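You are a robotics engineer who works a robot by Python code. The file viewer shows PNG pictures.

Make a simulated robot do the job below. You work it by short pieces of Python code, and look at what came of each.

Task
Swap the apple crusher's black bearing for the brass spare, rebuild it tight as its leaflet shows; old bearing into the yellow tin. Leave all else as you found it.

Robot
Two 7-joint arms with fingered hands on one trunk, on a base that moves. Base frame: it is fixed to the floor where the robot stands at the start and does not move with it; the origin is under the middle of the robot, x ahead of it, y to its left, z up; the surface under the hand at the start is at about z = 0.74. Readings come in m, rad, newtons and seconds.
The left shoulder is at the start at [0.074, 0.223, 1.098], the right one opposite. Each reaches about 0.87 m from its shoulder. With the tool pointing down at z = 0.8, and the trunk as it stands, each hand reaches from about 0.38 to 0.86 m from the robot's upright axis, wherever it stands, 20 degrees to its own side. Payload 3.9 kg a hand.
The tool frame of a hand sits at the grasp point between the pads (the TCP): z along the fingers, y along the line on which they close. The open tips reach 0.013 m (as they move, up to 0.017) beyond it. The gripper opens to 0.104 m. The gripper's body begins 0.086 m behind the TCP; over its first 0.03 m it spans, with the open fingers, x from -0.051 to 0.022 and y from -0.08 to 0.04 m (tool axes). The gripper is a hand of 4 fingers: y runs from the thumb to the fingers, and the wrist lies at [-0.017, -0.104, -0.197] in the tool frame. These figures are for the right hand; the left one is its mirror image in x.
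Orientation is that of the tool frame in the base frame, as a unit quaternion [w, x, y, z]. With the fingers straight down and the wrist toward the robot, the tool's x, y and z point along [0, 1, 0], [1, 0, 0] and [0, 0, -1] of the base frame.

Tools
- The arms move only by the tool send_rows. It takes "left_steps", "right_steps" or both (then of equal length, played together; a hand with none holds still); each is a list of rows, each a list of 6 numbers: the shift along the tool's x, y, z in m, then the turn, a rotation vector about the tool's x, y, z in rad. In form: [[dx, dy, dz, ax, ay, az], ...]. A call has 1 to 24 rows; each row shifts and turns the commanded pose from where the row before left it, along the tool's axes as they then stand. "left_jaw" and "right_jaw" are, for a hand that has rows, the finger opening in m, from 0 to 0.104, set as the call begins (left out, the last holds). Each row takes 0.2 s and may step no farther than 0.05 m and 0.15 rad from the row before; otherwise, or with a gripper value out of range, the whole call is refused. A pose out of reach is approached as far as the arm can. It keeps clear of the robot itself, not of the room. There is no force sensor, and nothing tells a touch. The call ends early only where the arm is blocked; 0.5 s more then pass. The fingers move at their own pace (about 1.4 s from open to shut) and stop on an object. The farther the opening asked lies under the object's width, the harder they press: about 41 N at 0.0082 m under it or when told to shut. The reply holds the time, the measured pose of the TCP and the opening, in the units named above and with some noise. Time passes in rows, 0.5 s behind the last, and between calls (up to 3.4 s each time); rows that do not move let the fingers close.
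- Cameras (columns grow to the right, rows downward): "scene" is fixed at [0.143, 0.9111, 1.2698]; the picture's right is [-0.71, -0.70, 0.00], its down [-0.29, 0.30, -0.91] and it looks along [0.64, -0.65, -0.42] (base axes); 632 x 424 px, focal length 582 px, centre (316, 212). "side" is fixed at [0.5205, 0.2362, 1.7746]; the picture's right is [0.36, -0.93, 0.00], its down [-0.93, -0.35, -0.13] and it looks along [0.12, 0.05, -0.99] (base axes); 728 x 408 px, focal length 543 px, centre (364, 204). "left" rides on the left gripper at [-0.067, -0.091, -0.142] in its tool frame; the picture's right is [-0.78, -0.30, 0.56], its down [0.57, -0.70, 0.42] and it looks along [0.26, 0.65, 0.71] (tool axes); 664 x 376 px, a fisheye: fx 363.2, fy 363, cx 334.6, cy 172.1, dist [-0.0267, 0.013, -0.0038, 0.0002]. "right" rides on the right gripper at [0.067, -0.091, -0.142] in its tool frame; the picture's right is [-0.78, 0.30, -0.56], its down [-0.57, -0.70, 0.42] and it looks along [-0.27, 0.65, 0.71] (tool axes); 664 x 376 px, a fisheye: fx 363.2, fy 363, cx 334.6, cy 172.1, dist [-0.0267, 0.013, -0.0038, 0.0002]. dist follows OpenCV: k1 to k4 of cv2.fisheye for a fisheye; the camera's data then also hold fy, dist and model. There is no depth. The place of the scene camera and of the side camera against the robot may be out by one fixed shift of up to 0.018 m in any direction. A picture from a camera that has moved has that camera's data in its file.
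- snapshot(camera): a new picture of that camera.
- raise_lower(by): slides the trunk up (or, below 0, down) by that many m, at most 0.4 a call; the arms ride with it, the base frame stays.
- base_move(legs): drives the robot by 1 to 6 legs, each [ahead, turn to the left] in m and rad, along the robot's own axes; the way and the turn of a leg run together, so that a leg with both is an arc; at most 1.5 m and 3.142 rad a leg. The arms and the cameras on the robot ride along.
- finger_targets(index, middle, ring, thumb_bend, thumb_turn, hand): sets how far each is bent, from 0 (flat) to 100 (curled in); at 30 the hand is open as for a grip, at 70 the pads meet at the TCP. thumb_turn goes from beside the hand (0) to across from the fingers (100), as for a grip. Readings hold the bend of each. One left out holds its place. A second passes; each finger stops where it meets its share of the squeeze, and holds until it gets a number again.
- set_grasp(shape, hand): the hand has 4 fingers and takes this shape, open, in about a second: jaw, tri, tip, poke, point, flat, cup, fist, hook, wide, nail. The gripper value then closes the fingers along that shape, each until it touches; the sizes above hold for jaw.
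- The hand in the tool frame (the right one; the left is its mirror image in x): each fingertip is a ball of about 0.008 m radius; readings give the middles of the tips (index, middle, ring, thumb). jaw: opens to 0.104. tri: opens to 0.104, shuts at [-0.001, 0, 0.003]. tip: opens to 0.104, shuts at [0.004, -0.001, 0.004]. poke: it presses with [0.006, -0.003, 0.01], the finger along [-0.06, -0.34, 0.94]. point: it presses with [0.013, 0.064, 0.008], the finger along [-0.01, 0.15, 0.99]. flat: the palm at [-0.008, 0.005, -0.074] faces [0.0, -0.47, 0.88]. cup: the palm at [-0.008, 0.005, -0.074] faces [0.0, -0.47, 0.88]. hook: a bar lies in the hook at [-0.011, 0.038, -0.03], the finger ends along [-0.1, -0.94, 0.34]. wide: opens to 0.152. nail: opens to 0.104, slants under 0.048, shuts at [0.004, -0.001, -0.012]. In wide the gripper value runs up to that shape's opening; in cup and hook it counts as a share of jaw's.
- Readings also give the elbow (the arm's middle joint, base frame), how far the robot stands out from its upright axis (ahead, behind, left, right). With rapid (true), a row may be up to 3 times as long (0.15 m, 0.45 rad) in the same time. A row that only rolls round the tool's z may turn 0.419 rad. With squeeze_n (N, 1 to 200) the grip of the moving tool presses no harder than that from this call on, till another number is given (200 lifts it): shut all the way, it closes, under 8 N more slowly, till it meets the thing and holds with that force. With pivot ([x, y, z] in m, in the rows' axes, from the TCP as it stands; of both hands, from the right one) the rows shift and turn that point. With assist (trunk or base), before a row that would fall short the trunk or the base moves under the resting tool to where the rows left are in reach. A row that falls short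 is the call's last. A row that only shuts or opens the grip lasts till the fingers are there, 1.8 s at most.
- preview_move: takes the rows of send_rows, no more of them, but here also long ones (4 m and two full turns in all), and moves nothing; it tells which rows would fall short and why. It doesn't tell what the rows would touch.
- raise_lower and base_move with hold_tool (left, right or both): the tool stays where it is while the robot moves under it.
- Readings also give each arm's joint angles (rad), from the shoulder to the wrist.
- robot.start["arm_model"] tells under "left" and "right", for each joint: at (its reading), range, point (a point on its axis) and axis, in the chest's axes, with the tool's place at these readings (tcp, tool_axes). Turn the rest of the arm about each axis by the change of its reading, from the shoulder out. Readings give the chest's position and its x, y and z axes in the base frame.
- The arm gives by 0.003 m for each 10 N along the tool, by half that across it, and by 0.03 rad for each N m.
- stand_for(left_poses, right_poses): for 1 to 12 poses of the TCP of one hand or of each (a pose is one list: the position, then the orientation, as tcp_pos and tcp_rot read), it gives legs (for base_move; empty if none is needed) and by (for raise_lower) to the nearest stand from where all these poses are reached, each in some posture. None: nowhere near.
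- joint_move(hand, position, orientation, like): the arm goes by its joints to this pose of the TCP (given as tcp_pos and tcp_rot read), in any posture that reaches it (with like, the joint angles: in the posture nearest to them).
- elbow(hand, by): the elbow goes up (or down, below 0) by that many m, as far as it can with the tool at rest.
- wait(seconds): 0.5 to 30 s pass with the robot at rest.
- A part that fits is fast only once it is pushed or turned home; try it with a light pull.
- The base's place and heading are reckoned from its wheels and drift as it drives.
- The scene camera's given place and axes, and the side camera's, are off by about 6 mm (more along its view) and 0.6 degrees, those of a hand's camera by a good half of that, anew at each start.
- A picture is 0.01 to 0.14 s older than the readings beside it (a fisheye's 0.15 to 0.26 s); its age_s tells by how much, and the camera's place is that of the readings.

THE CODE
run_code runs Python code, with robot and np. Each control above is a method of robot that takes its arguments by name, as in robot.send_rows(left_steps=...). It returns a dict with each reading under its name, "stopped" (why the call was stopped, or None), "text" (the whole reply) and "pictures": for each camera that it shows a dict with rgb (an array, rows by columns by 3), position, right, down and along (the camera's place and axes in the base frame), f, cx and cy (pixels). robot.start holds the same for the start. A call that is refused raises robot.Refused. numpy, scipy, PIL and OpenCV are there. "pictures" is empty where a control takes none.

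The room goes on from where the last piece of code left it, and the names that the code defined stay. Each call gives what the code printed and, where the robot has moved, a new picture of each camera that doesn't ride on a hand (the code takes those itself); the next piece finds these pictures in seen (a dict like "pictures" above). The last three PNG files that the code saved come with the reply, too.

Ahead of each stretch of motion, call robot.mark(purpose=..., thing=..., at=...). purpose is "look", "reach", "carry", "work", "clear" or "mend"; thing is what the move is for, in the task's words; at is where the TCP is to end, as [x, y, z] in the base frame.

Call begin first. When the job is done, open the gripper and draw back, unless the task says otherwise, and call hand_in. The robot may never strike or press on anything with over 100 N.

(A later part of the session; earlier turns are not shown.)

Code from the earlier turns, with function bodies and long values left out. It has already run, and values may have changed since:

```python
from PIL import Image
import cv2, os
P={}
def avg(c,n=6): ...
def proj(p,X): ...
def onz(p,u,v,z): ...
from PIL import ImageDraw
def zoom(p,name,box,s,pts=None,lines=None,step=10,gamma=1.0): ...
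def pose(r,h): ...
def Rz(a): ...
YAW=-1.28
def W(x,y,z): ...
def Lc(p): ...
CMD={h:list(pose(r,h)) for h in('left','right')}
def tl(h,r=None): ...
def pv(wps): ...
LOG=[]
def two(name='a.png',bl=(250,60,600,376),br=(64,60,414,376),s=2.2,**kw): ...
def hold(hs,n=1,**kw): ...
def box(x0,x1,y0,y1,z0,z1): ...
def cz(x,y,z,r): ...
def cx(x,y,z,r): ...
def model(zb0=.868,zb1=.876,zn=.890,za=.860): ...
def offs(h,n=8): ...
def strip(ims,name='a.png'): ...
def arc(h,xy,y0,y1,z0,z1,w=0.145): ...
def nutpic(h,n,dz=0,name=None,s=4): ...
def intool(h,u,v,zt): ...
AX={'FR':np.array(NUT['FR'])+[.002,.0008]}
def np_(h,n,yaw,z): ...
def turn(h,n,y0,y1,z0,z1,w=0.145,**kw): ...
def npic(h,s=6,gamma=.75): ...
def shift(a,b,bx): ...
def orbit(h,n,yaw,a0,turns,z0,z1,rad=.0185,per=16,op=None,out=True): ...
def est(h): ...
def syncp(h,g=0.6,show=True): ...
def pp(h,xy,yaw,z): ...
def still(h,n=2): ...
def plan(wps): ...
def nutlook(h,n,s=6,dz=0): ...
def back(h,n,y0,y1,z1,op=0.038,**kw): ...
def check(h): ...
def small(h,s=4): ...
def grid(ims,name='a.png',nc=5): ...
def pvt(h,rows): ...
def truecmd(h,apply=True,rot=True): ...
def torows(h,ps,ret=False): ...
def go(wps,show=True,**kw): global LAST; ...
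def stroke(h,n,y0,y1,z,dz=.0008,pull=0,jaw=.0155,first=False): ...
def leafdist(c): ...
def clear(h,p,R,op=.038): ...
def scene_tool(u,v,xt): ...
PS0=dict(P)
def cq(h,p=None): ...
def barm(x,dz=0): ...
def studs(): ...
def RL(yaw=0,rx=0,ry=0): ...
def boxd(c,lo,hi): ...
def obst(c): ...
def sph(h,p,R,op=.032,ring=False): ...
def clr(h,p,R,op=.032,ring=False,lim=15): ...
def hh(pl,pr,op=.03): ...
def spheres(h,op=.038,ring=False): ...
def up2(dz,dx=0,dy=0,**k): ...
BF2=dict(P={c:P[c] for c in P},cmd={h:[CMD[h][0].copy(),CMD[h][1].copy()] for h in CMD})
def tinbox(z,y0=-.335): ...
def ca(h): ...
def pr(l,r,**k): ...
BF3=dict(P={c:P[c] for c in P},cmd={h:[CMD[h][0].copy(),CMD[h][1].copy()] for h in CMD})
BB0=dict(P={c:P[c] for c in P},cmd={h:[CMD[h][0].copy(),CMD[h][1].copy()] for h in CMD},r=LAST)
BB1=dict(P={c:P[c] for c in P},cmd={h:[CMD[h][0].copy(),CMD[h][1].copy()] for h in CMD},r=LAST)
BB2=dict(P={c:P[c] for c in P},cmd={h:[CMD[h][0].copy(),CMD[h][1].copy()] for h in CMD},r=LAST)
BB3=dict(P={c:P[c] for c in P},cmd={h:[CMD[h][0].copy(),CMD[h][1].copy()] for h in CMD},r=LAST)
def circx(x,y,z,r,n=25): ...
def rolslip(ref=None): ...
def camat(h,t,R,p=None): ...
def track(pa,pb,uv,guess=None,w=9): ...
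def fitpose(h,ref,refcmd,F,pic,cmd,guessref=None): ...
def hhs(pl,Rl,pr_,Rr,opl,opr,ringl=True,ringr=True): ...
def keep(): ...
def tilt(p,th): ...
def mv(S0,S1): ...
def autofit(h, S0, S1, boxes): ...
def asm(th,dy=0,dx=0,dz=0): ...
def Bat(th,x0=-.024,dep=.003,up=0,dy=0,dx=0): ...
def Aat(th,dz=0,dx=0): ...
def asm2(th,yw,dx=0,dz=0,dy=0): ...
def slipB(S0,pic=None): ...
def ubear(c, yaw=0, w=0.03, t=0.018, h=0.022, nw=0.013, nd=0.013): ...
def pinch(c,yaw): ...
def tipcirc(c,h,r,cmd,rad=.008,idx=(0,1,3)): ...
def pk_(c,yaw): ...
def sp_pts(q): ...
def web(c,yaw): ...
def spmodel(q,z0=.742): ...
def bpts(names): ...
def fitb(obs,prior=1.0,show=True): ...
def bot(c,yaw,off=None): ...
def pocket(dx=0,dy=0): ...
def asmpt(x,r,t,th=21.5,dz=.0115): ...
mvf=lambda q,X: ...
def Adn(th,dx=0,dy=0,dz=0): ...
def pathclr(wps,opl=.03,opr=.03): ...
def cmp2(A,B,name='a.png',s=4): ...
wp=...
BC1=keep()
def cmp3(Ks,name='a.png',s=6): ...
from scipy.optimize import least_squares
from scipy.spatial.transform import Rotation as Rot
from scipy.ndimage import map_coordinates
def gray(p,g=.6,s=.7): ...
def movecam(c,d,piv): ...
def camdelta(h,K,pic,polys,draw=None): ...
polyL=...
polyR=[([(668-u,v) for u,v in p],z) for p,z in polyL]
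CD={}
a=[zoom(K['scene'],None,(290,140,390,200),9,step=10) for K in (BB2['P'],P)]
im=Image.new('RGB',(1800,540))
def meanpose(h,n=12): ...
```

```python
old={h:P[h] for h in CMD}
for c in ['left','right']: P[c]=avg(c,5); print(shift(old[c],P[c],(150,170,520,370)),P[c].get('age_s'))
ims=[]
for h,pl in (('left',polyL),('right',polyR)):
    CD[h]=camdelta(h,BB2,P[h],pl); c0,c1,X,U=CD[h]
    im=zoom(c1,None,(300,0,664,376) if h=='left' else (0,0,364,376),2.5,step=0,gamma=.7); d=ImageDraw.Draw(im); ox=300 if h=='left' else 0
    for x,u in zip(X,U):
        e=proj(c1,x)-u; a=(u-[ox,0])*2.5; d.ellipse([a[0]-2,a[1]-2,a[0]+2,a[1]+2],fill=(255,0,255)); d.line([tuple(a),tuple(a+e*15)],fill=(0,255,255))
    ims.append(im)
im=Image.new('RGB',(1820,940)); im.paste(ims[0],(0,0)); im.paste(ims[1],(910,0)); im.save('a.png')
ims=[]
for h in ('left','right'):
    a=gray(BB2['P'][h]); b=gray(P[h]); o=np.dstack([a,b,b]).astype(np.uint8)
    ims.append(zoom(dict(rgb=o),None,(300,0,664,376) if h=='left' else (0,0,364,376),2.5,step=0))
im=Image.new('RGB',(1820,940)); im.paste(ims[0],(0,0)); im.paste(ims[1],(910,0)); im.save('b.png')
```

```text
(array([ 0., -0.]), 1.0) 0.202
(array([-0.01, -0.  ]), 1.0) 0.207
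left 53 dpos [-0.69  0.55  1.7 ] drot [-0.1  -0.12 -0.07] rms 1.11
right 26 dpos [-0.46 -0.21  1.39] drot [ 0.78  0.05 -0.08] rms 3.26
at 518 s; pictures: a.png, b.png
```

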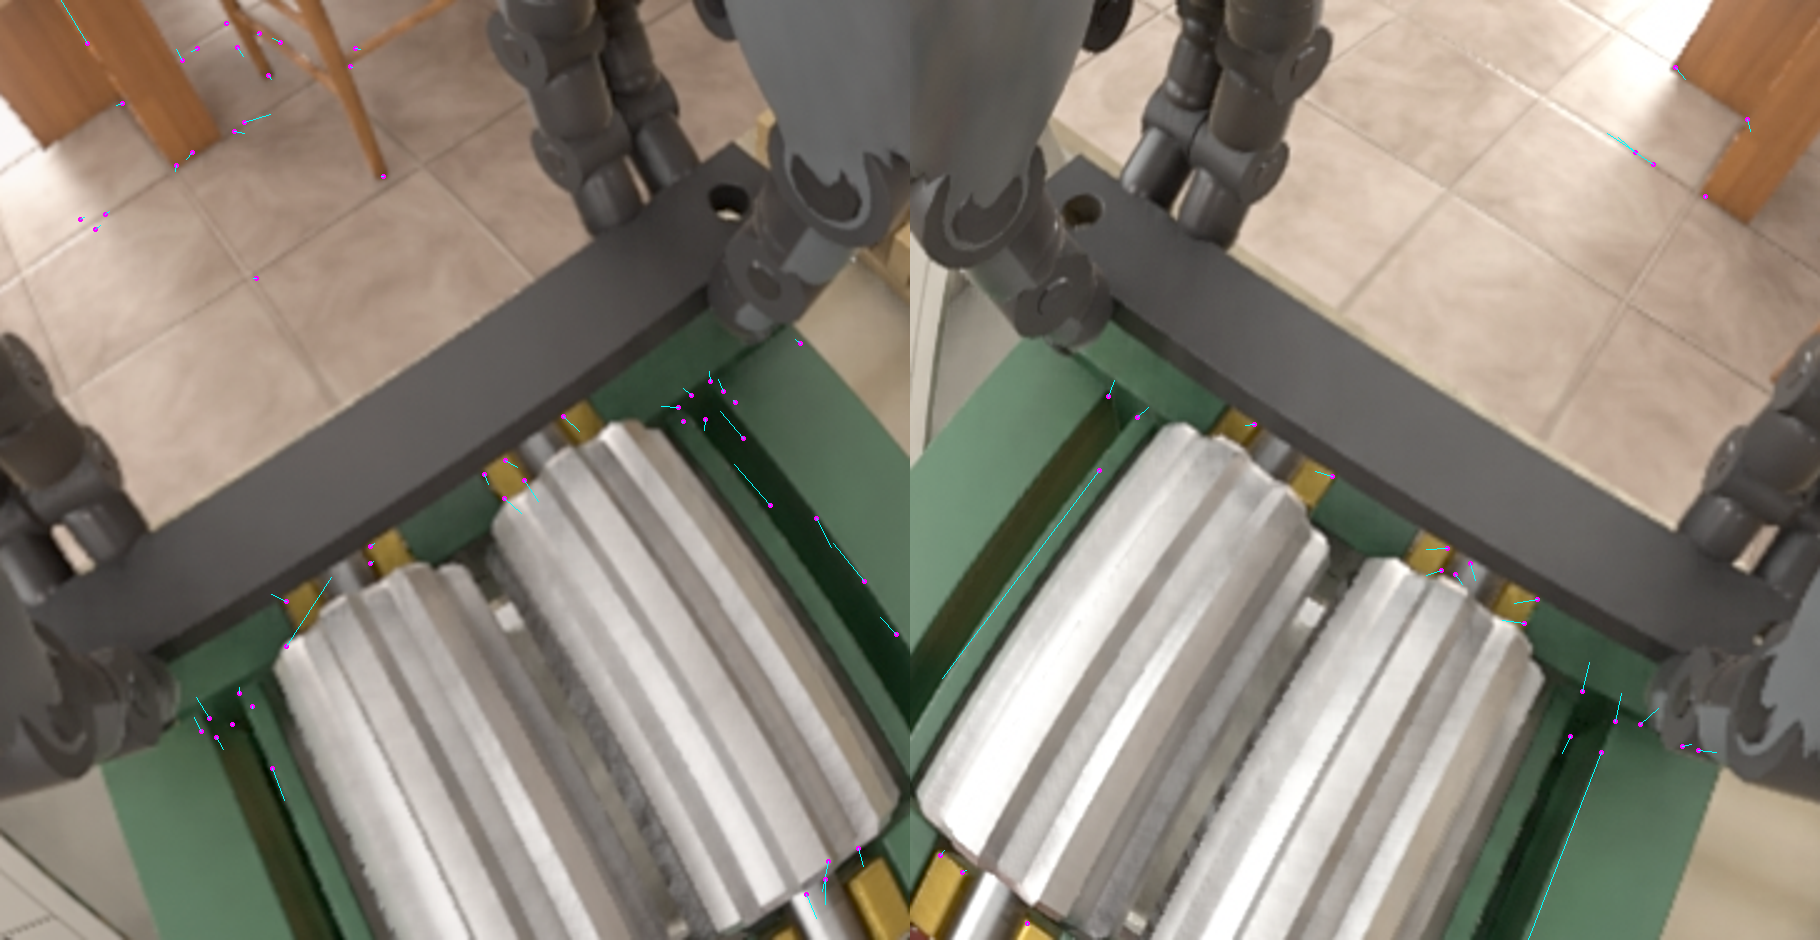

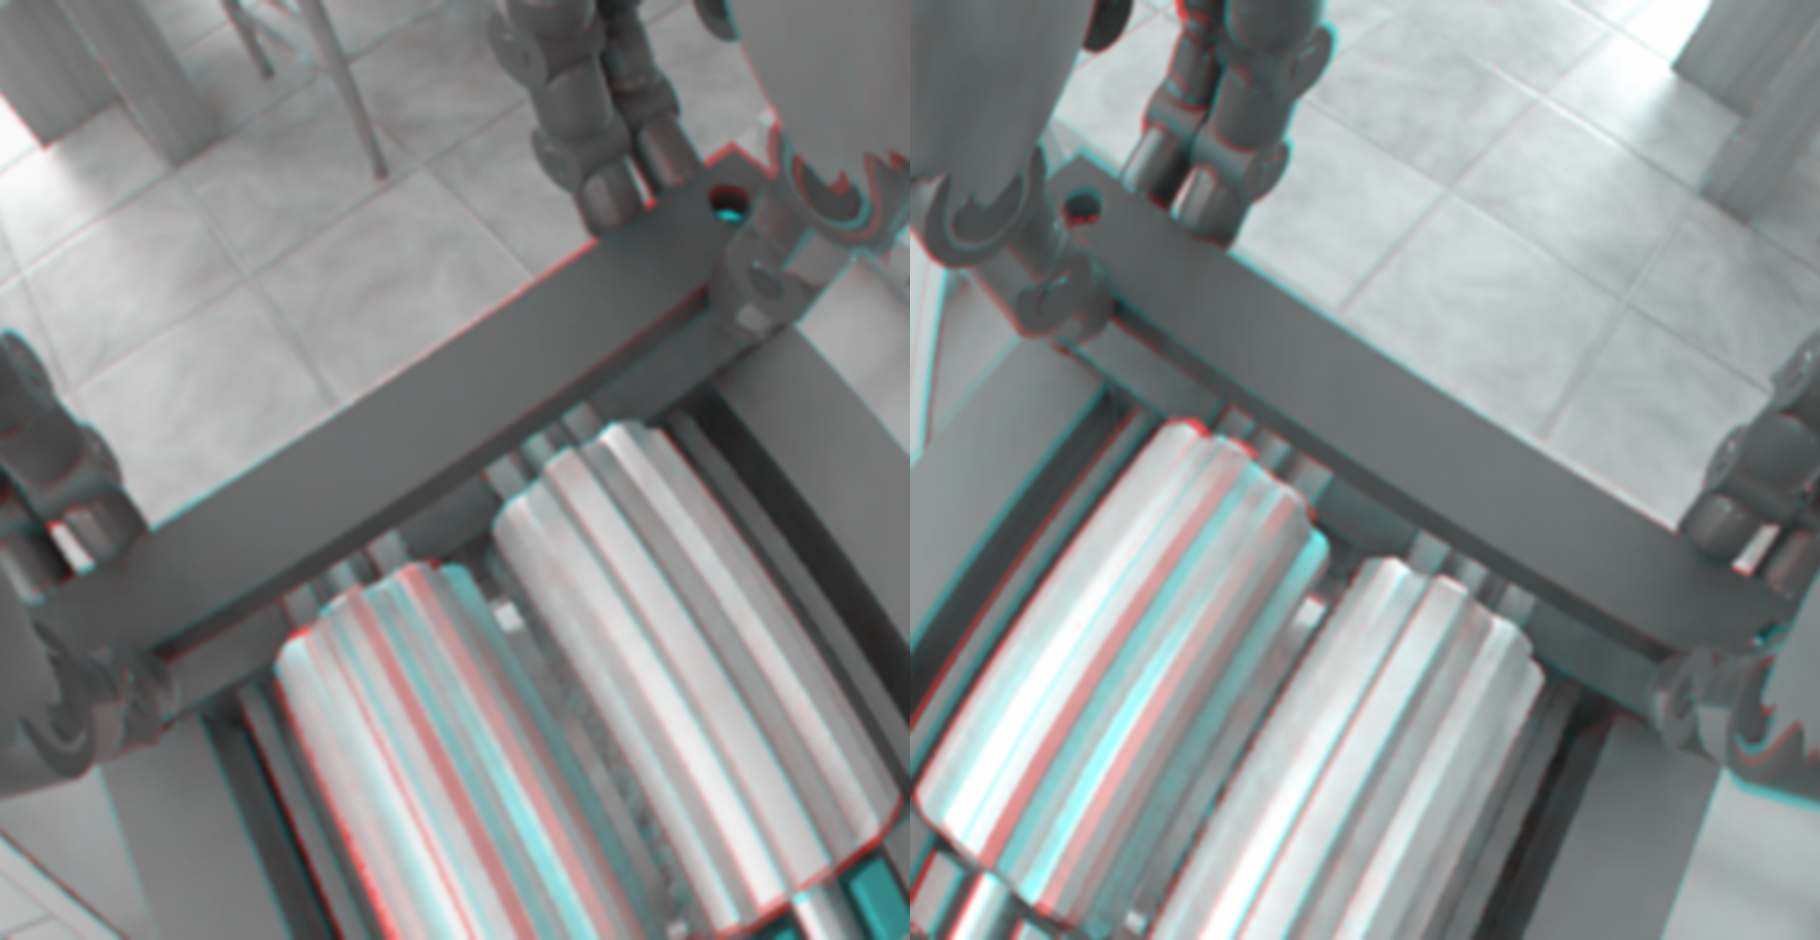

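```python
def gradimg(p):
    g=gray(p,.6,.9); m=cv2.GaussianBlur(g,(0,0),5); return (g-m)
def pick(A,poly,th=1.0,nmax=1500):
    m=np.zeros(A.shape,np.uint8); cv2.fillPoly(m,[np.array(poly,np.int32)],255)
    G=np.hypot(cv2.Sobel(A,cv2.CV_32F,1,0),cv2.Sobel(A,cv2.CV_32F,0,1))/8
    v,u=np.nonzero((m>0)&(G>th)); 
    if len(u)>nmax: k=np.random.RandomState(0).choice(len(u),nmax,replace=False); u,v=u[k],v[k]
    return u,v
def samp(B,q): return map_coordinates(B,[q[:,1]-.5,q[:,0]-.5],order=1,mode='nearest')
def nres(a,b):
    a=a-a.mean(); b=b-b.mean(); return (a/a.std()-b/(b.std()+1e-9))
def camdense(h,K,pic,polys):
    c0=camat(h,*K['cmd'][h],K['P'][h]); A=gradimg(K['P'][h]); B=gradimg(pic); G=[]
    for poly,z in polys:
        u,v=pick(A,poly,.7)
        if len(u)>20: G.append((onz(c0,u+.5,v+.5,z),A[v,u]))
    piv=K['cmd'][h][0]
    f=lambda d:np.concatenate([nres(a,samp(B,proj(movecam(c0,d*1e-3,piv),X))) for X,a in G]+[d[:3]*.05,d[3:]*.02])
    r=least_squares(f,np.zeros(6),loss='soft_l1',f_scale=.3,diff_step=None,jac='3-point'); d=r.x*1e-3
    print(h,[len(a) for X,a in G],'dpos',(d[:3]@Rz(YAW)*1000).round(2),'drot',np.degrees(d[3:]@Rz(YAW)).round(2),'res',[round(float(nres(a,samp(B,proj(movecam(c0,d,piv),X))).std()),2) for X,a in G])
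    return c0,dict(movecam(c0,d,piv),rgb=pic['rgb'])
polyL=[([(305,5),(490,5),(490,100),(370,185),(355,130),(305,110)],0.0),
       ([(572,165),(585,152),(612,142),(660,185),(660,275)],.866),
       ([(375,285),(402,270),(404,290),(428,372),(362,372),(338,315)],.866),
       ([(505,190),(520,180),(522,186),(508,197)],.873),([(462,222),(490,205),(492,218),(470,226)],.873)]
polyR=[([(668-u,v) for u,v in p],z) for p,z in polyL]
CD={h:camdense(h,BB2,P[h],pl) for h,pl in (('left',polyL),('right',polyR))}
def bardense(K,CD,zt,xc,regs,holes):
    G=[]
    for h in CD:
        c0,c1=CD[h]; A=gradimg(c0); B=gradimg(c1)
        for poly,z in regs[h]:
            u,v=pick(A,poly,.5); G.append((onz(c0,u+.5,v+.5,z),A[v,u],B,c1))
    piv=W(xc,0,zt)
    def T(d,X): return piv+(X-piv)@Rot.from_rotvec(Rz(YAW)@np.array([d[3],0,d[4]])*1e-2).as_matrix().T+Rz(YAW)@d[:3]*1e-3
    f=lambda d:np.concatenate([nres(a,samp(B,proj(c1,T(d,X)))) for X,a,B,c1 in G]+[d*.05])
    r=least_squares(f,np.zeros(5),loss='soft_l1',f_scale=.3,jac='3-point'); d=r.x
    print([ (len(a),round(float(nres(a,samp(B,proj(c1,T(d,X)))).std()),2)) for X,a,B,c1 in G])
    for n in holes:
        X=W(*AX[n],zt)[None]; print(n,((T(d,X)-X)[0]@Rz(YAW)*1000).round(2))
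regL=[([(365,205),(520,105),(526,113),(370,215)],.9075),([(580,62),(592,52),(606,62),(604,70),(592,62),(583,70)],.9075),([(581,72),(601,72),(601,84),(581,84)],.9075),([(372,250),(578,108),(580,116),(375,257)],.9075)]
regR=[([(300,205),(140,102),(134,111),(296,215)],.9075),([(82,63),(70,53),(56,64),(57,72),(69,66),(79,72)],.9075),([(60,72),(80,72),(80,85),(60,85)],.9075),([(292,250),(86,108),(84,116),(289,257)],.9075)]
bardense(BB2,CD,.9075,.0652,dict(left=regL,right=regR),['BL','BR'])
ims=[]
for h,pl in (('left',polyL+regL),('right',polyR+regR)):
    ox=300 if h=='left' else 0
    im=zoom(BB2['P'][h],None,(ox,0,ox+364,376),2.5,step=0,gamma=.7); d=ImageDraw.Draw(im)
    for p,z in pl: d.polygon([((u-ox)*2.5,v*2.5) for u,v in p],outline=(0,255,255))
    ims.append(im)
im=Image.new('RGB',(1820,940)); im.paste(ims[0],(0,0)); im.paste(ims[1],(910,0)); im.save('a.png')
```

```text
left [1500, 1500, 1500, 142, 272] dpos [-0.66  0.37  1.85] drot [ 0.06 -0.12 -0.17] res [0.26, 0.16, 0.21, 0.43, 0.94]
right [1500, 1500, 1500, 142, 270] dpos [-0.89  0.22  2.5 ] drot [ 0.23  0.01 -0.02] res [0.2, 0.18, 0.28, 0.29, 0.3]
[(1500, 0.28), (265, 0.41), (266, 0.24), (1500, 0.17), (1500, 0.16), (309, 0.27), (286, 0.15), (1500, 0.18)]
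BL [-1.52  0.42  0.97]
BR [-0.46  0.44  3.4 ]
at 518 s; pictures: a.png
```

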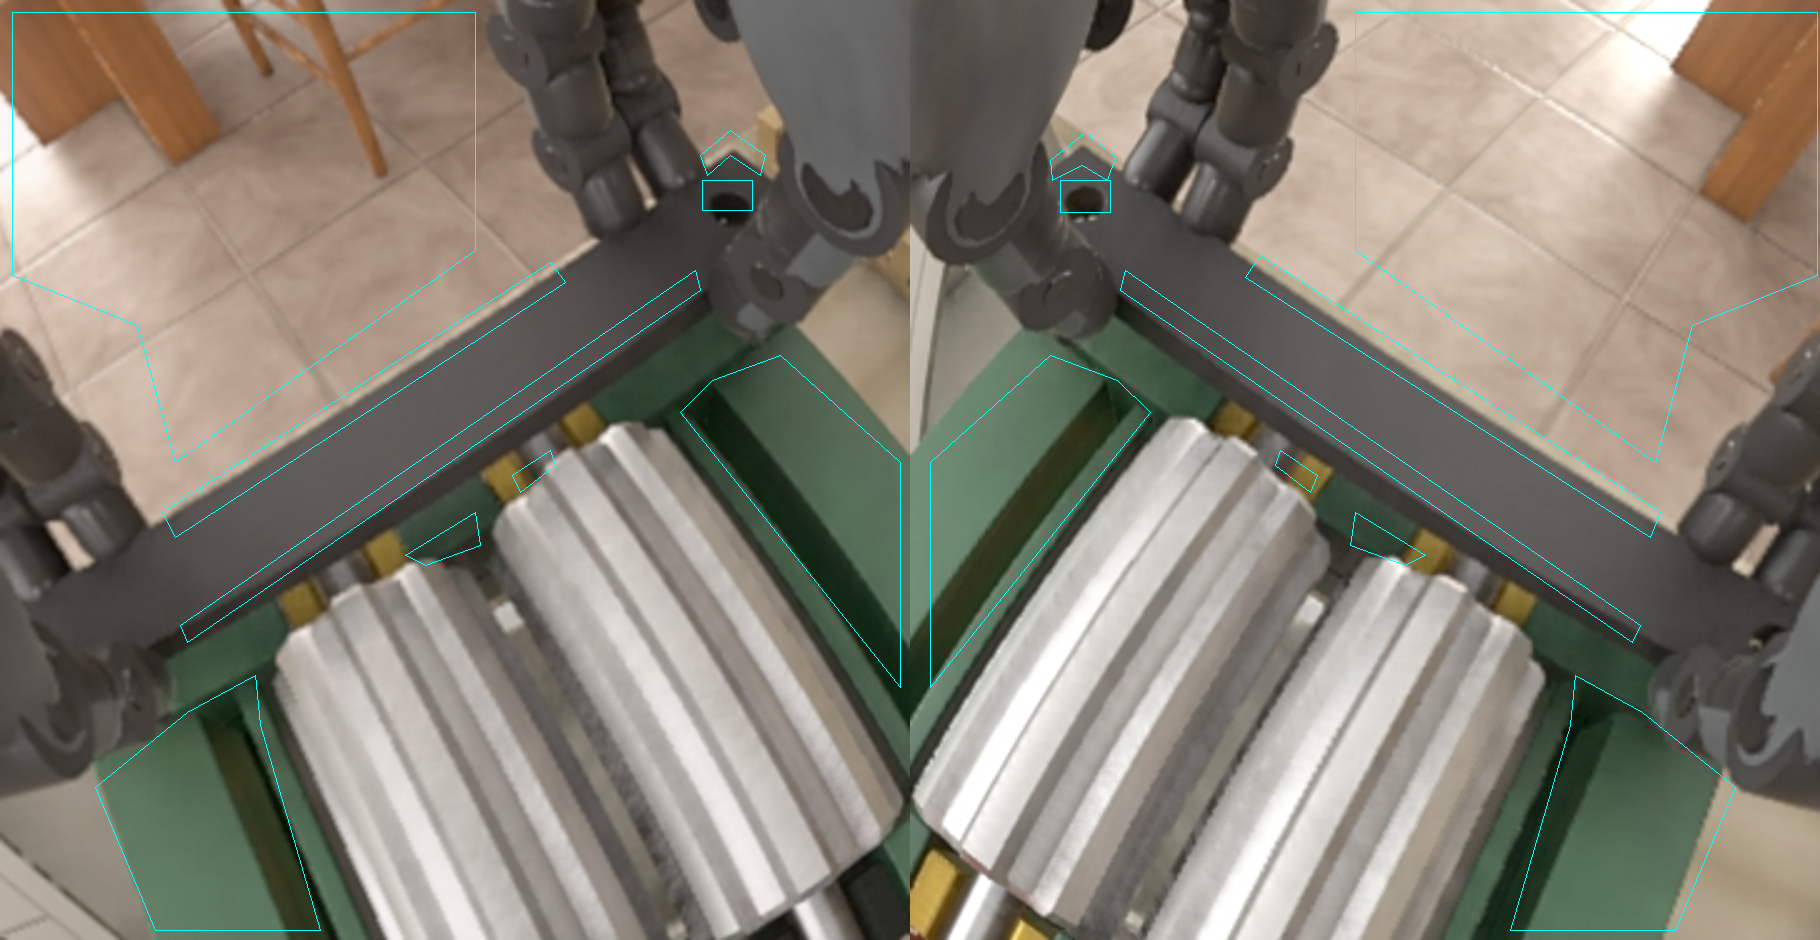

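```python
go([pr((.0663,.0687,.9055),(.0657,-.0753,.905),n=1),pr((.0663,.0687,.8995),(.0657,-.0753,.899),n=2),pr((.0663,.0687,.8995),(.0657,-.0753,.899),n=1)])
for c in ['left','right']: P[c]=avg(c,4)
BC2=keep()
cmp3([BB1['P'],BB2['P'],BC1['P'],P])
```

```text
t=520.1 left L=[0.0675 0.0689 0.8991] yaw=0.1 err(mm,L)=[ 1.2  0.3 -0.4] rot(deg)=[-0.1  0.   0.1] op=0.0166 bend=[64.0, 63.0, 100.0, 62.0, 100.0] q=[ 0.99  0.79 -1.38  1.62  0.54 -0.94  1.44]
t=520.1 right L=[ 0.0657 -0.0747  0.8991] yaw=-0.2 err(mm,L)=[0.  0.6 0.1] rot(deg)=[ 0.2 -0.1 -0.2] op=0.0161 bend=[63.0, 63.0, 100.0, 63.0, 100.0] q=[ 0.8   0.64 -1.11  1.57  0.45 -1.03  1.23]
at 520 s; pictures: scene, side, a.png
```

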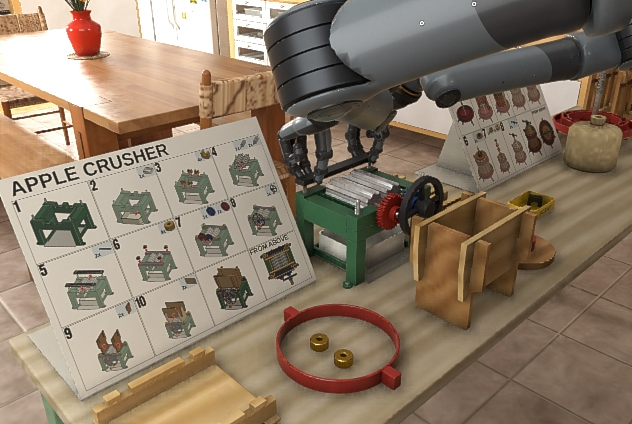

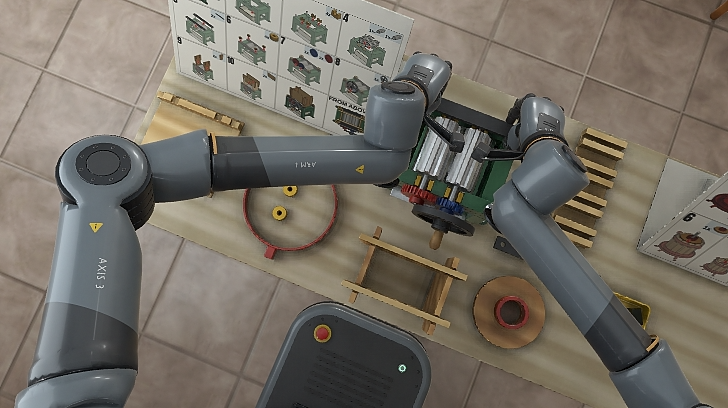

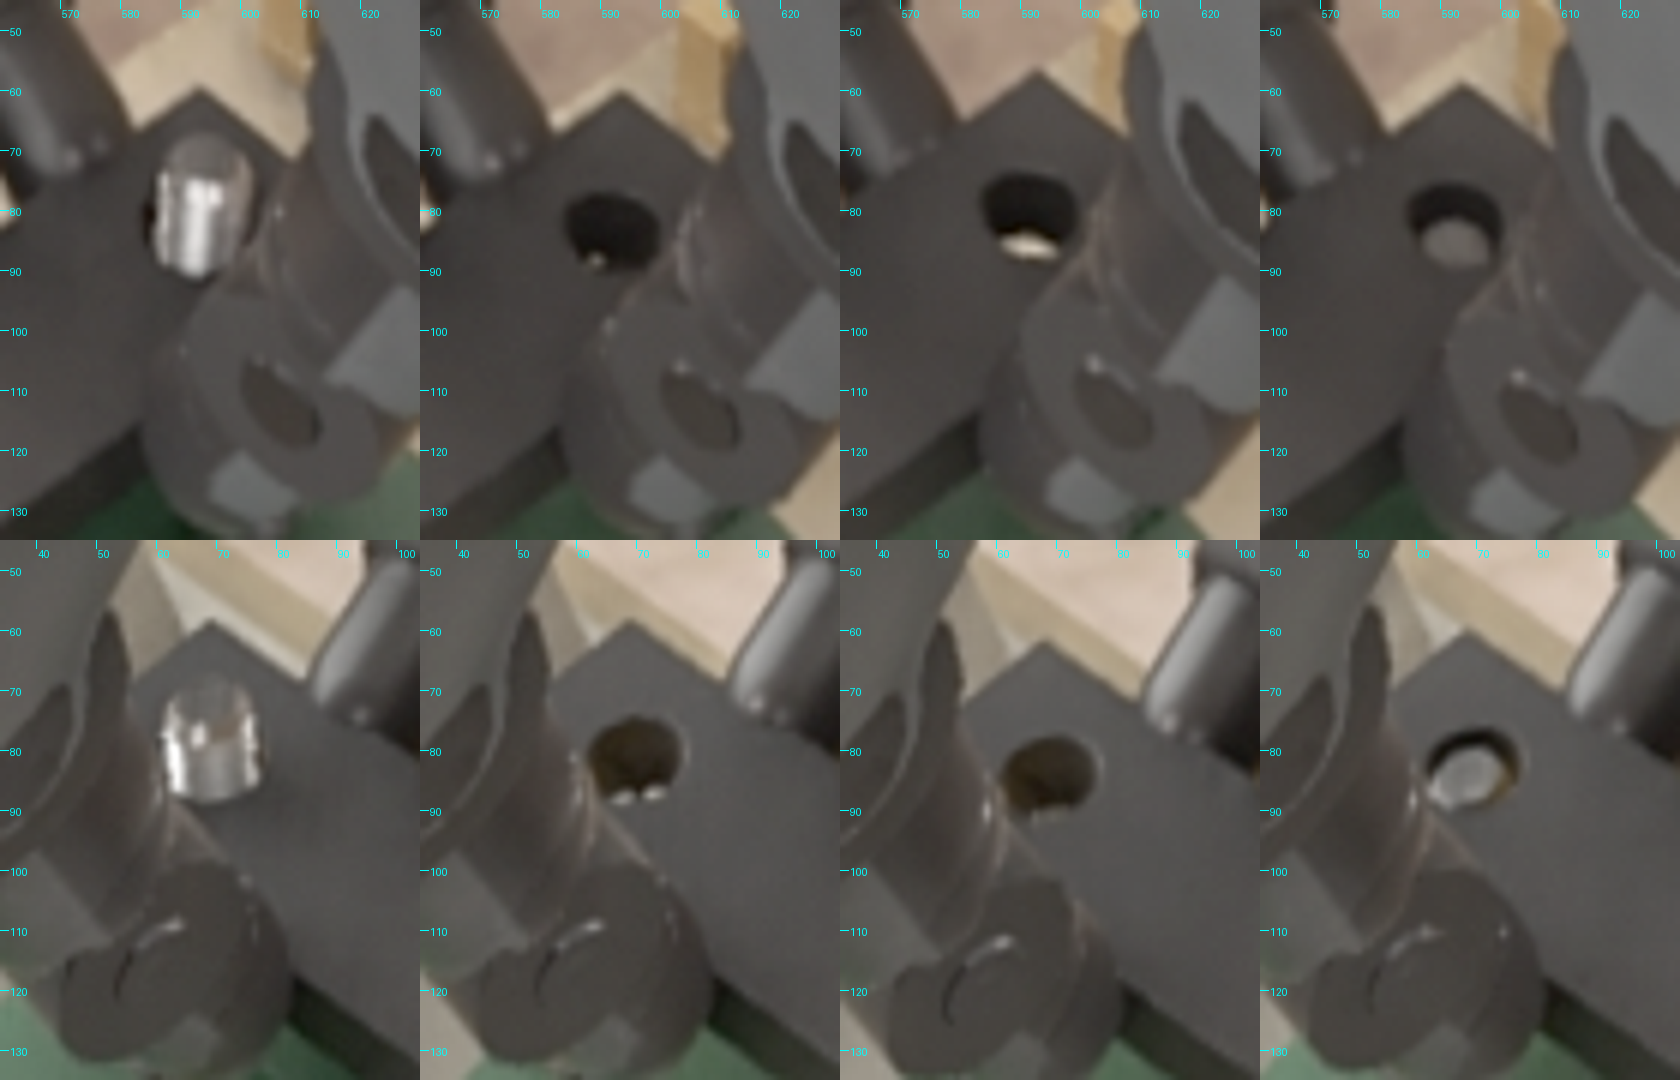

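```python
go([pr((.066,.0687,.8808),(.0656,-.0753,.880),v=.005),pr((.066,.0687,.8808),(.0656,-.0753,.880),n=1)])
for c in ['left','right','scene','side']: P[c]=avg(c,4)
BC3=keep()
cmp3([BB0['P'],P])
a=[zoom(K['scene'],None,(290,150,390,210),9,step=10) for K in (PS0 if 'scene' in PS0 else PS0['P'],P)]
im=Image.new('RGB',(1800,540)); im.paste(a[0],(0,0)); im.paste(a[1],(900,0)); im.save('b.png')
```

```text
t=521.4 left L=[0.0663 0.0698 0.8809] yaw=0.1 err(mm,L)=[0.3 1.1 0.1] rot(deg)=[-0.1  0.   0.1] op=0.0166 bend=[64.0, 64.0, 100.0, 62.0, 100.0] q=[ 0.97  0.77 -1.39  1.58  0.51 -0.91  1.44]
t=521.4 right L=[ 0.0652 -0.0754  0.88  ] yaw=-0.0 err(mm,L)=[-0.5 -0.1  0. ] rot(deg)=[ 0.2 -0.1 -0. ] op=0.0159 bend=[63.0, 63.0, 100.0, 64.0, 100.0] q=[ 0.78  0.62 -1.12  1.52  0.42 -1.    1.23]
at 521 s; pictures: scene, side, a.png, b.png
```

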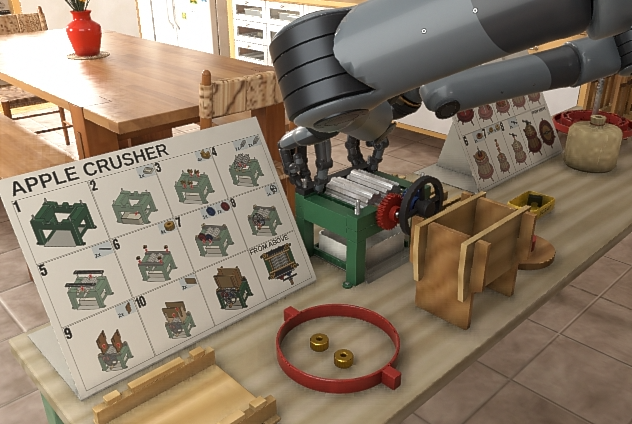

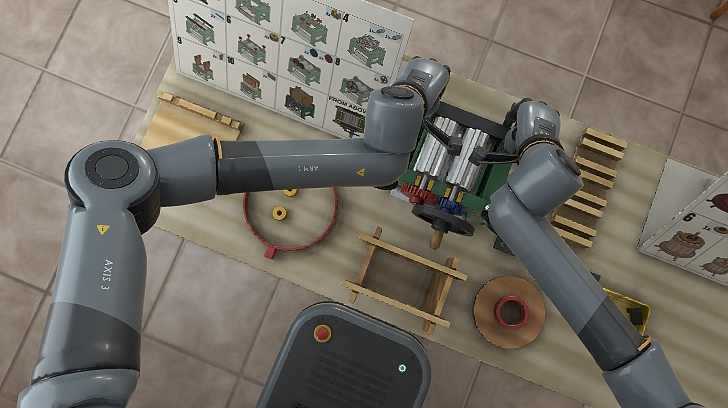

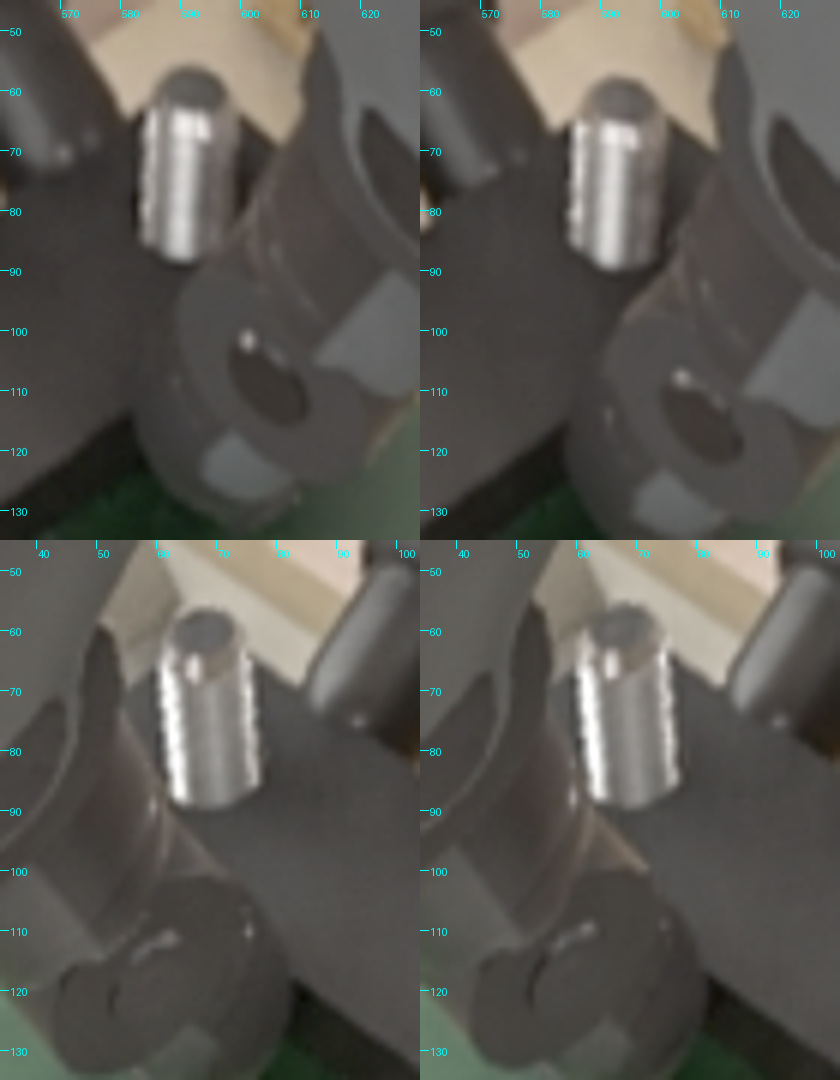

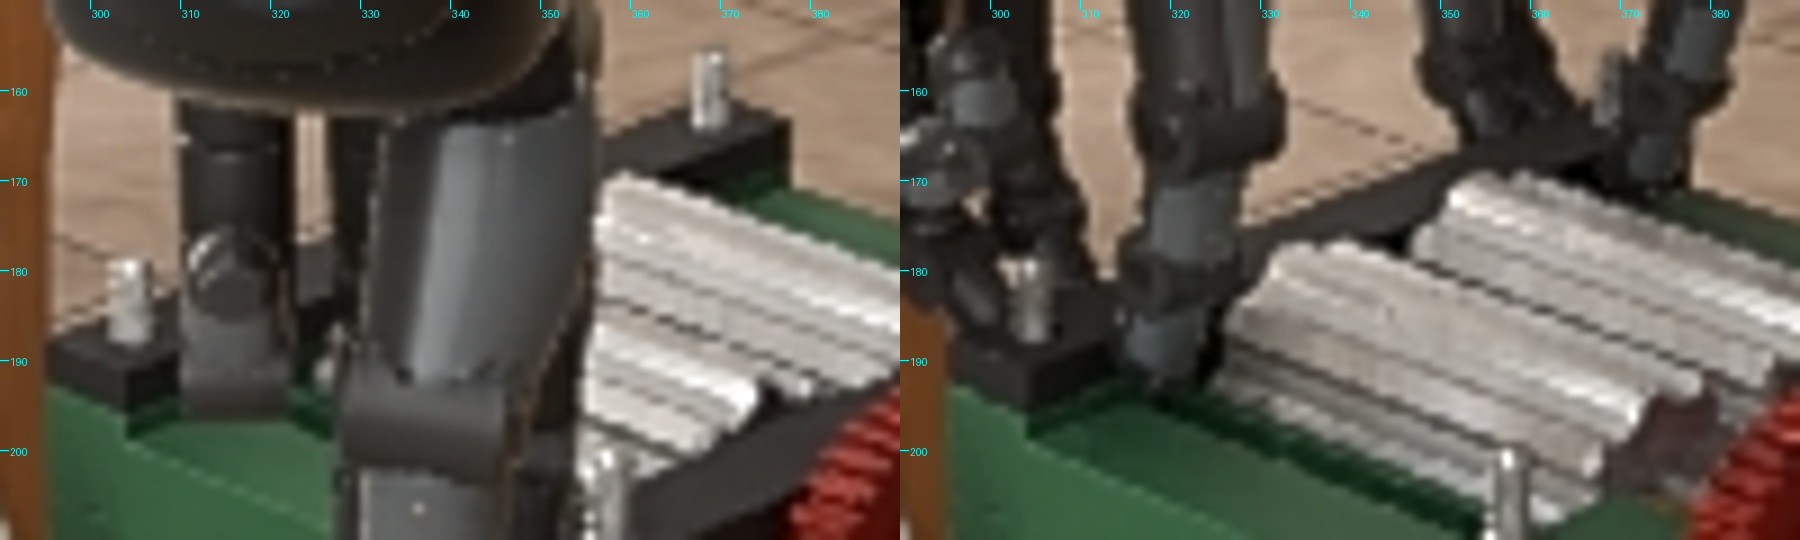

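```python
for t,d in LOG:
    if 357<t<375: print(t,{h:(Lc(d[h][0]).round(4).tolist(),Lc(d[h][2]).round(4).tolist()) for h in d})
robot.mark(purpose='clear',thing='back black bar',at=W(.066,.069,.925).tolist())
go([dict(left=(None,None),right=(None,None),n=2),pr((.066,.069,.915),(.0656,-.0755,.915),v=.018)],left_jaw=.029,right_jaw=.029,show=False)
robot.mark(purpose='reach',thing='front black bar',at=W(-.0937,-.1625,.763).tolist())
wp=[pr((.05,.04,.94),(.05,-.108,.94),v=.04),pr((-.035,-.125,.94),(-.035,-.278,.94),v=.045),pr((-.08,-.16,.90),(-.078,-.313,.90),v=.04),pr((-.0937,-.1625,.83),(-.0915,-.3155,.83),v=.04),pr((-.0937,-.1625,.792),(-.0915,-.3155,.792),v=.02),dict(left=(None,None),right=(None,None),n=1)]
go(wp)
for c in ['left','right']: P[c]=avg(c,4)
for h in CMD: print(h,Lc(BF3['cmd'][h][0]))
ims=[]
for k in (BF3['P'],P):
    for h in('left','right'): ims.append(Image.fromarray(k[h]['rgb']))
im=Image.new('RGB',(1328,752))
for i,x in enumerate(ims): im.paste(x,(664*(i%2),376*(i//2)))
im.save('b.png')
```

```text
358.1 {'left': ([-0.0622, 0.078, 0.8815], [-0.0618, 0.078, 0.8819]), 'right': ([-0.0625, -0.075, 0.8815], [-0.0629, -0.0754, 0.8809])}
359.6 {'left': ([-0.0622, 0.078, 0.8895], [-0.0632, 0.0782, 0.8889]), 'right': ([-0.0625, -0.075, 0.8895], [-0.0629, -0.075, 0.8905])}
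361.5 {'left': ([-0.0622, 0.0779, 0.9075], [-0.0609, 0.0778, 0.9069]), 'right': ([-0.0625, -0.075, 0.9075], [-0.0604, -0.0755, 0.9077])}
365.6 {'left': ([-0.0937, -0.176, 0.7965], [-0.0934, -0.1762, 0.7965]), 'right': ([-0.094, -0.329, 0.7965], [-0.0952, -0.3292, 0.7971])}
367.4 {'left': ([-0.0937, -0.1701, 0.7625], [-0.0939, -0.1691, 0.7636]), 'right': ([-0.094, -0.323, 0.7625], [-0.091, -0.3221, 0.7743])}
369.7 {'left': ([-0.0937, -0.1625, 0.763], [-0.0932, -0.1609, 0.7644]), 'right': ([-0.0915, -0.3155, 0.763], [-0.0915, -0.3153, 0.7651])}
371.1 {'left': ([-0.0937, -0.1625, 0.763], [-0.0934, -0.162, 0.7622]), 'right': ([-0.0915, -0.3155, 0.763], [-0.0912, -0.3146, 0.7629])}
372.0 {'left': ([-0.0937, -0.164, 0.79], [-0.0932, -0.1625, 0.7898]), 'right': ([-0.0915, -0.3165, 0.79], [-0.0918, -0.3176, 0.7895])}
374.5 {'left': ([-0.03, -0.04, 0.942], [-0.0303, -0.0407, 0.9422]), 'right': ([-0.03, -0.185, 0.942], [-0.0298, -0.1851, 0.9421])}
t=527.0 left L=[-0.0931 -0.1618  0.7916] yaw=0.1 err(mm,L)=[ 0.6  0.7 -0.4] rot(deg)=[-0.1  0.   0.1] op=0.0292 bend=[59.0, 59.0, 95.0, 59.0, 100.0] q=[ 0.93  0.16 -1.66  1.36  0.24 -1.18  1.9 ]
t=527.0 right L=[-0.0927 -0.3146  0.7927] yaw=-0.2 err(mm,L)=[-1.2  0.9  0.7] rot(deg)=[ 0.2 -0.1 -0.2] op=0.0274 bend=[58.0, 58.0, 95.0, 60.0, 100.0] q=[ 0.13  1.19 -0.91  1.84  0.21 -0.53  1.25]
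left [-0.0937 -0.1625  0.763 ]
right [-0.0915 -0.3155  0.763 ]
at 527 s; pictures: scene, side, b.png
```

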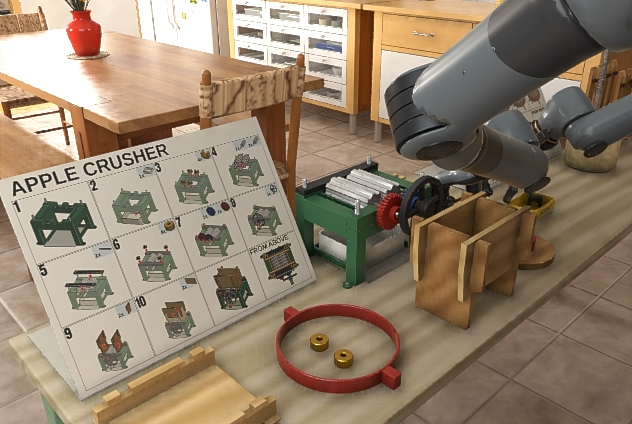

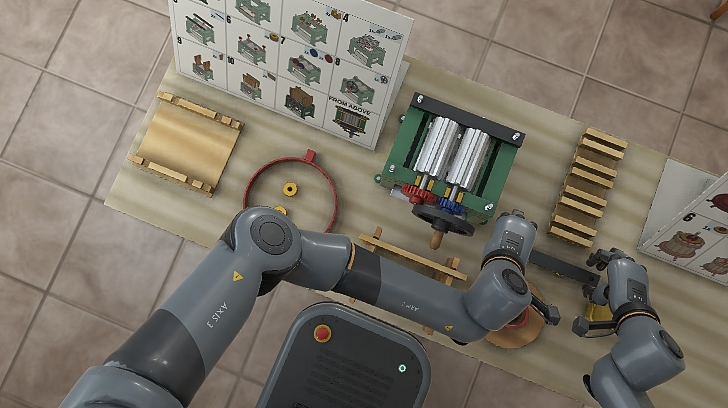

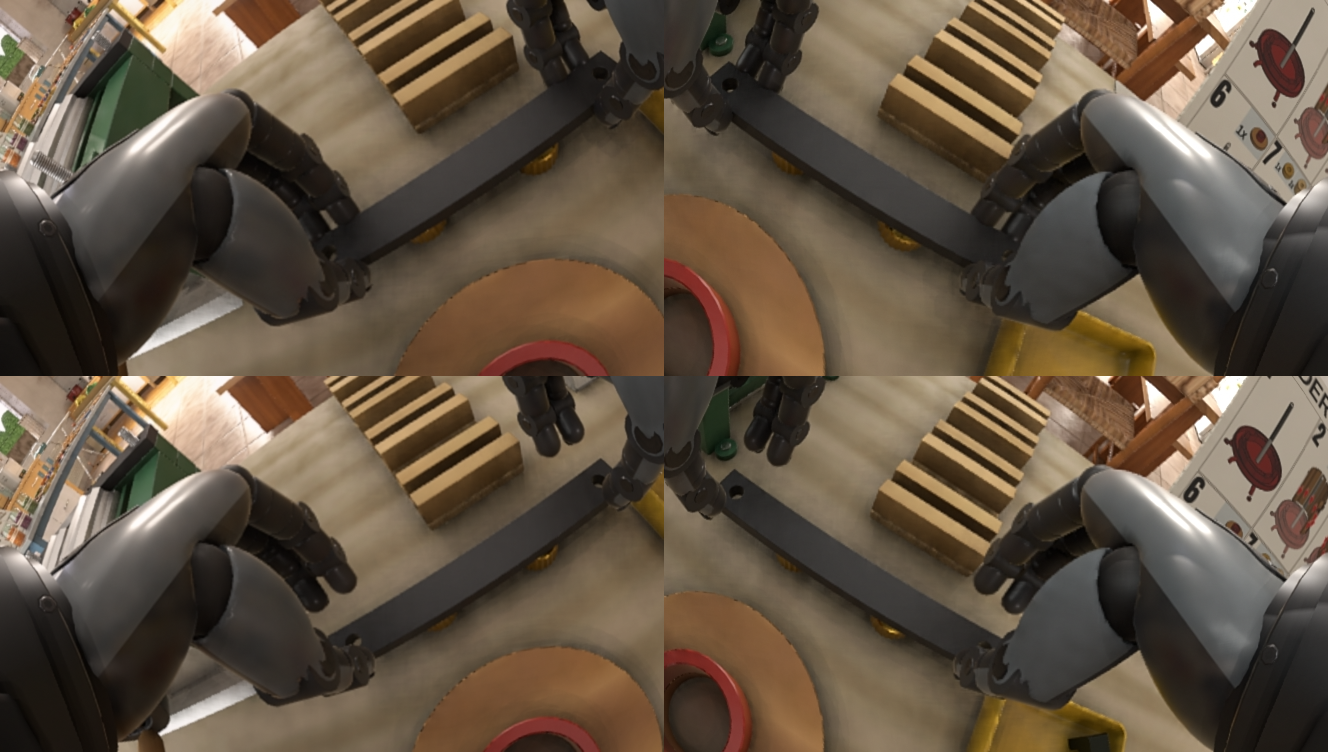

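```python
def barpose(pl,pr_,z):
    a=np.array(pl);b=np.array(pr_); e=(a-b)/np.linalg.norm(a-b); n=np.array([e[1],-e[0]])
    c=[a+e*.0127+n*.012,a+e*.0127-n*.012,b-e*.0127-n*.012,b-e*.0127+n*.012]; c.append(c[0])
    return [np.array([W(*q,zz) for q in c]) for zz in(z,z-.008)]+[cz(*a,z,.0045),cz(*b,z,.0045)]
bar=barpose((-.0937,-.1625+.0066),(-.0915,-.3155-.0112),.763)
a=zoom(cq('left'),None,(300,60,664,330),2.6,step=20,lines=bar,gamma=.7); b=zoom(cq('right'),None,(0,60,364,330),2.6,step=20,lines=bar,gamma=.7)
im=Image.new('RGB',(a.width+b.width,a.height)); im.paste(a,(0,0)); im.paste(b,(a.width,0)); im.save('a.png')
print(tl('left'),tl('right'))
```

```text
[[-0.071  -0.1705  0.7884]
 [-0.0699 -0.1513  0.786 ]
 [-0.1008 -0.1276  0.8421]
 [-0.1175 -0.1624  0.7885]] [[-0.0691 -0.3053  0.7895]
 [-0.0703 -0.3258  0.7862]
 [-0.0996 -0.3507  0.8434]
 [-0.1168 -0.3149  0.7896]]
at 527 s; pictures: a.png
```

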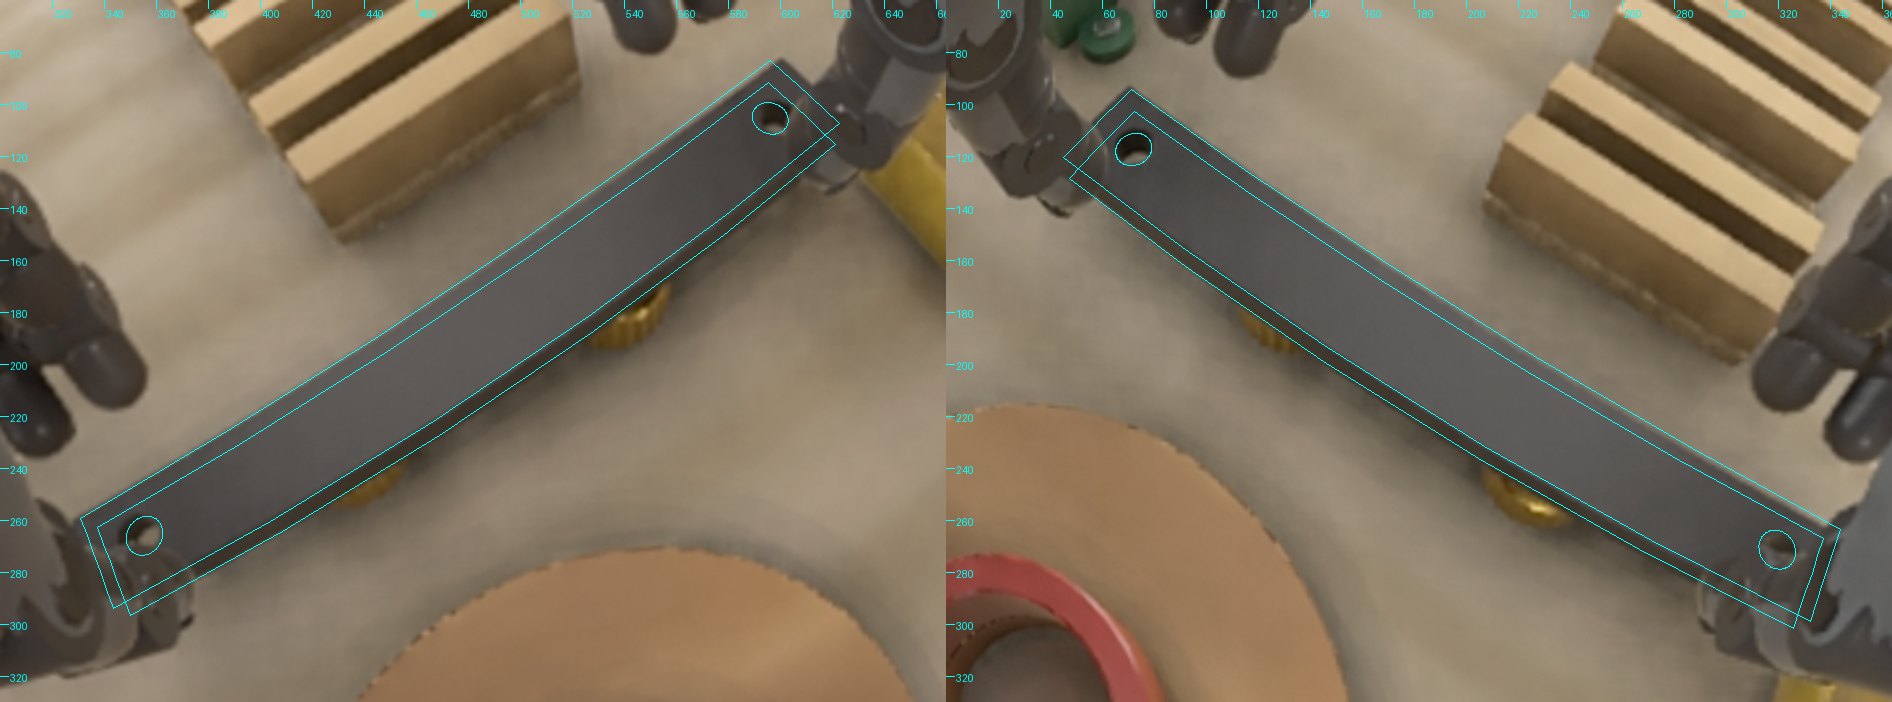

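```python
go([pr((-.0935,-.1625,.7632),(-.0913,-.3155,.7632),v=.012),dict(left=(None,None),right=(None,None),n=1)],show=False)
hold(['left','right'],left_jaw=.0125,right_jaw=.0125)
for c in ['left','right']: P[c]=avg(c,4)
FC0=keep()
cmp2(BF2['P'],P)
print(tl('left'),tl('right'))
```

```text
t=529.4 left L=[-0.0939 -0.1624  0.763 ] yaw=0.2 err(mm,L)=[-0.4  0.1 -0.2] rot(deg)=[-0.2 -0.   0.2] op=0.0158 bend=[63.0, 63.0, 99.0, 63.0, 100.0] q=[ 0.91  0.12 -1.7   1.26  0.22 -1.12  1.93]
t=529.4 right L=[-0.0926 -0.317   0.7638] yaw=-0.2 err(mm,L)=[-1.3 -1.4  0.6] rot(deg)=[ 0.2 -0.1 -0.2] op=0.0161 bend=[63.0, 63.0, 99.0, 62.0, 100.0] q=[ 0.12  1.11 -0.92  1.74  0.16 -0.49  1.24]
[[-0.0765 -0.1701  0.7594]
 [-0.0771 -0.1514  0.7588]
 [-0.1009 -0.1279  0.8197]
 [-0.1106 -0.1623  0.7605]] [[-0.0758 -0.3086  0.7605]
 [-0.0764 -0.3269  0.7588]
 [-0.1003 -0.3529  0.82  ]
 [-0.1094 -0.3166  0.7621]]
at 529 s; pictures: scene, side, a.png
```

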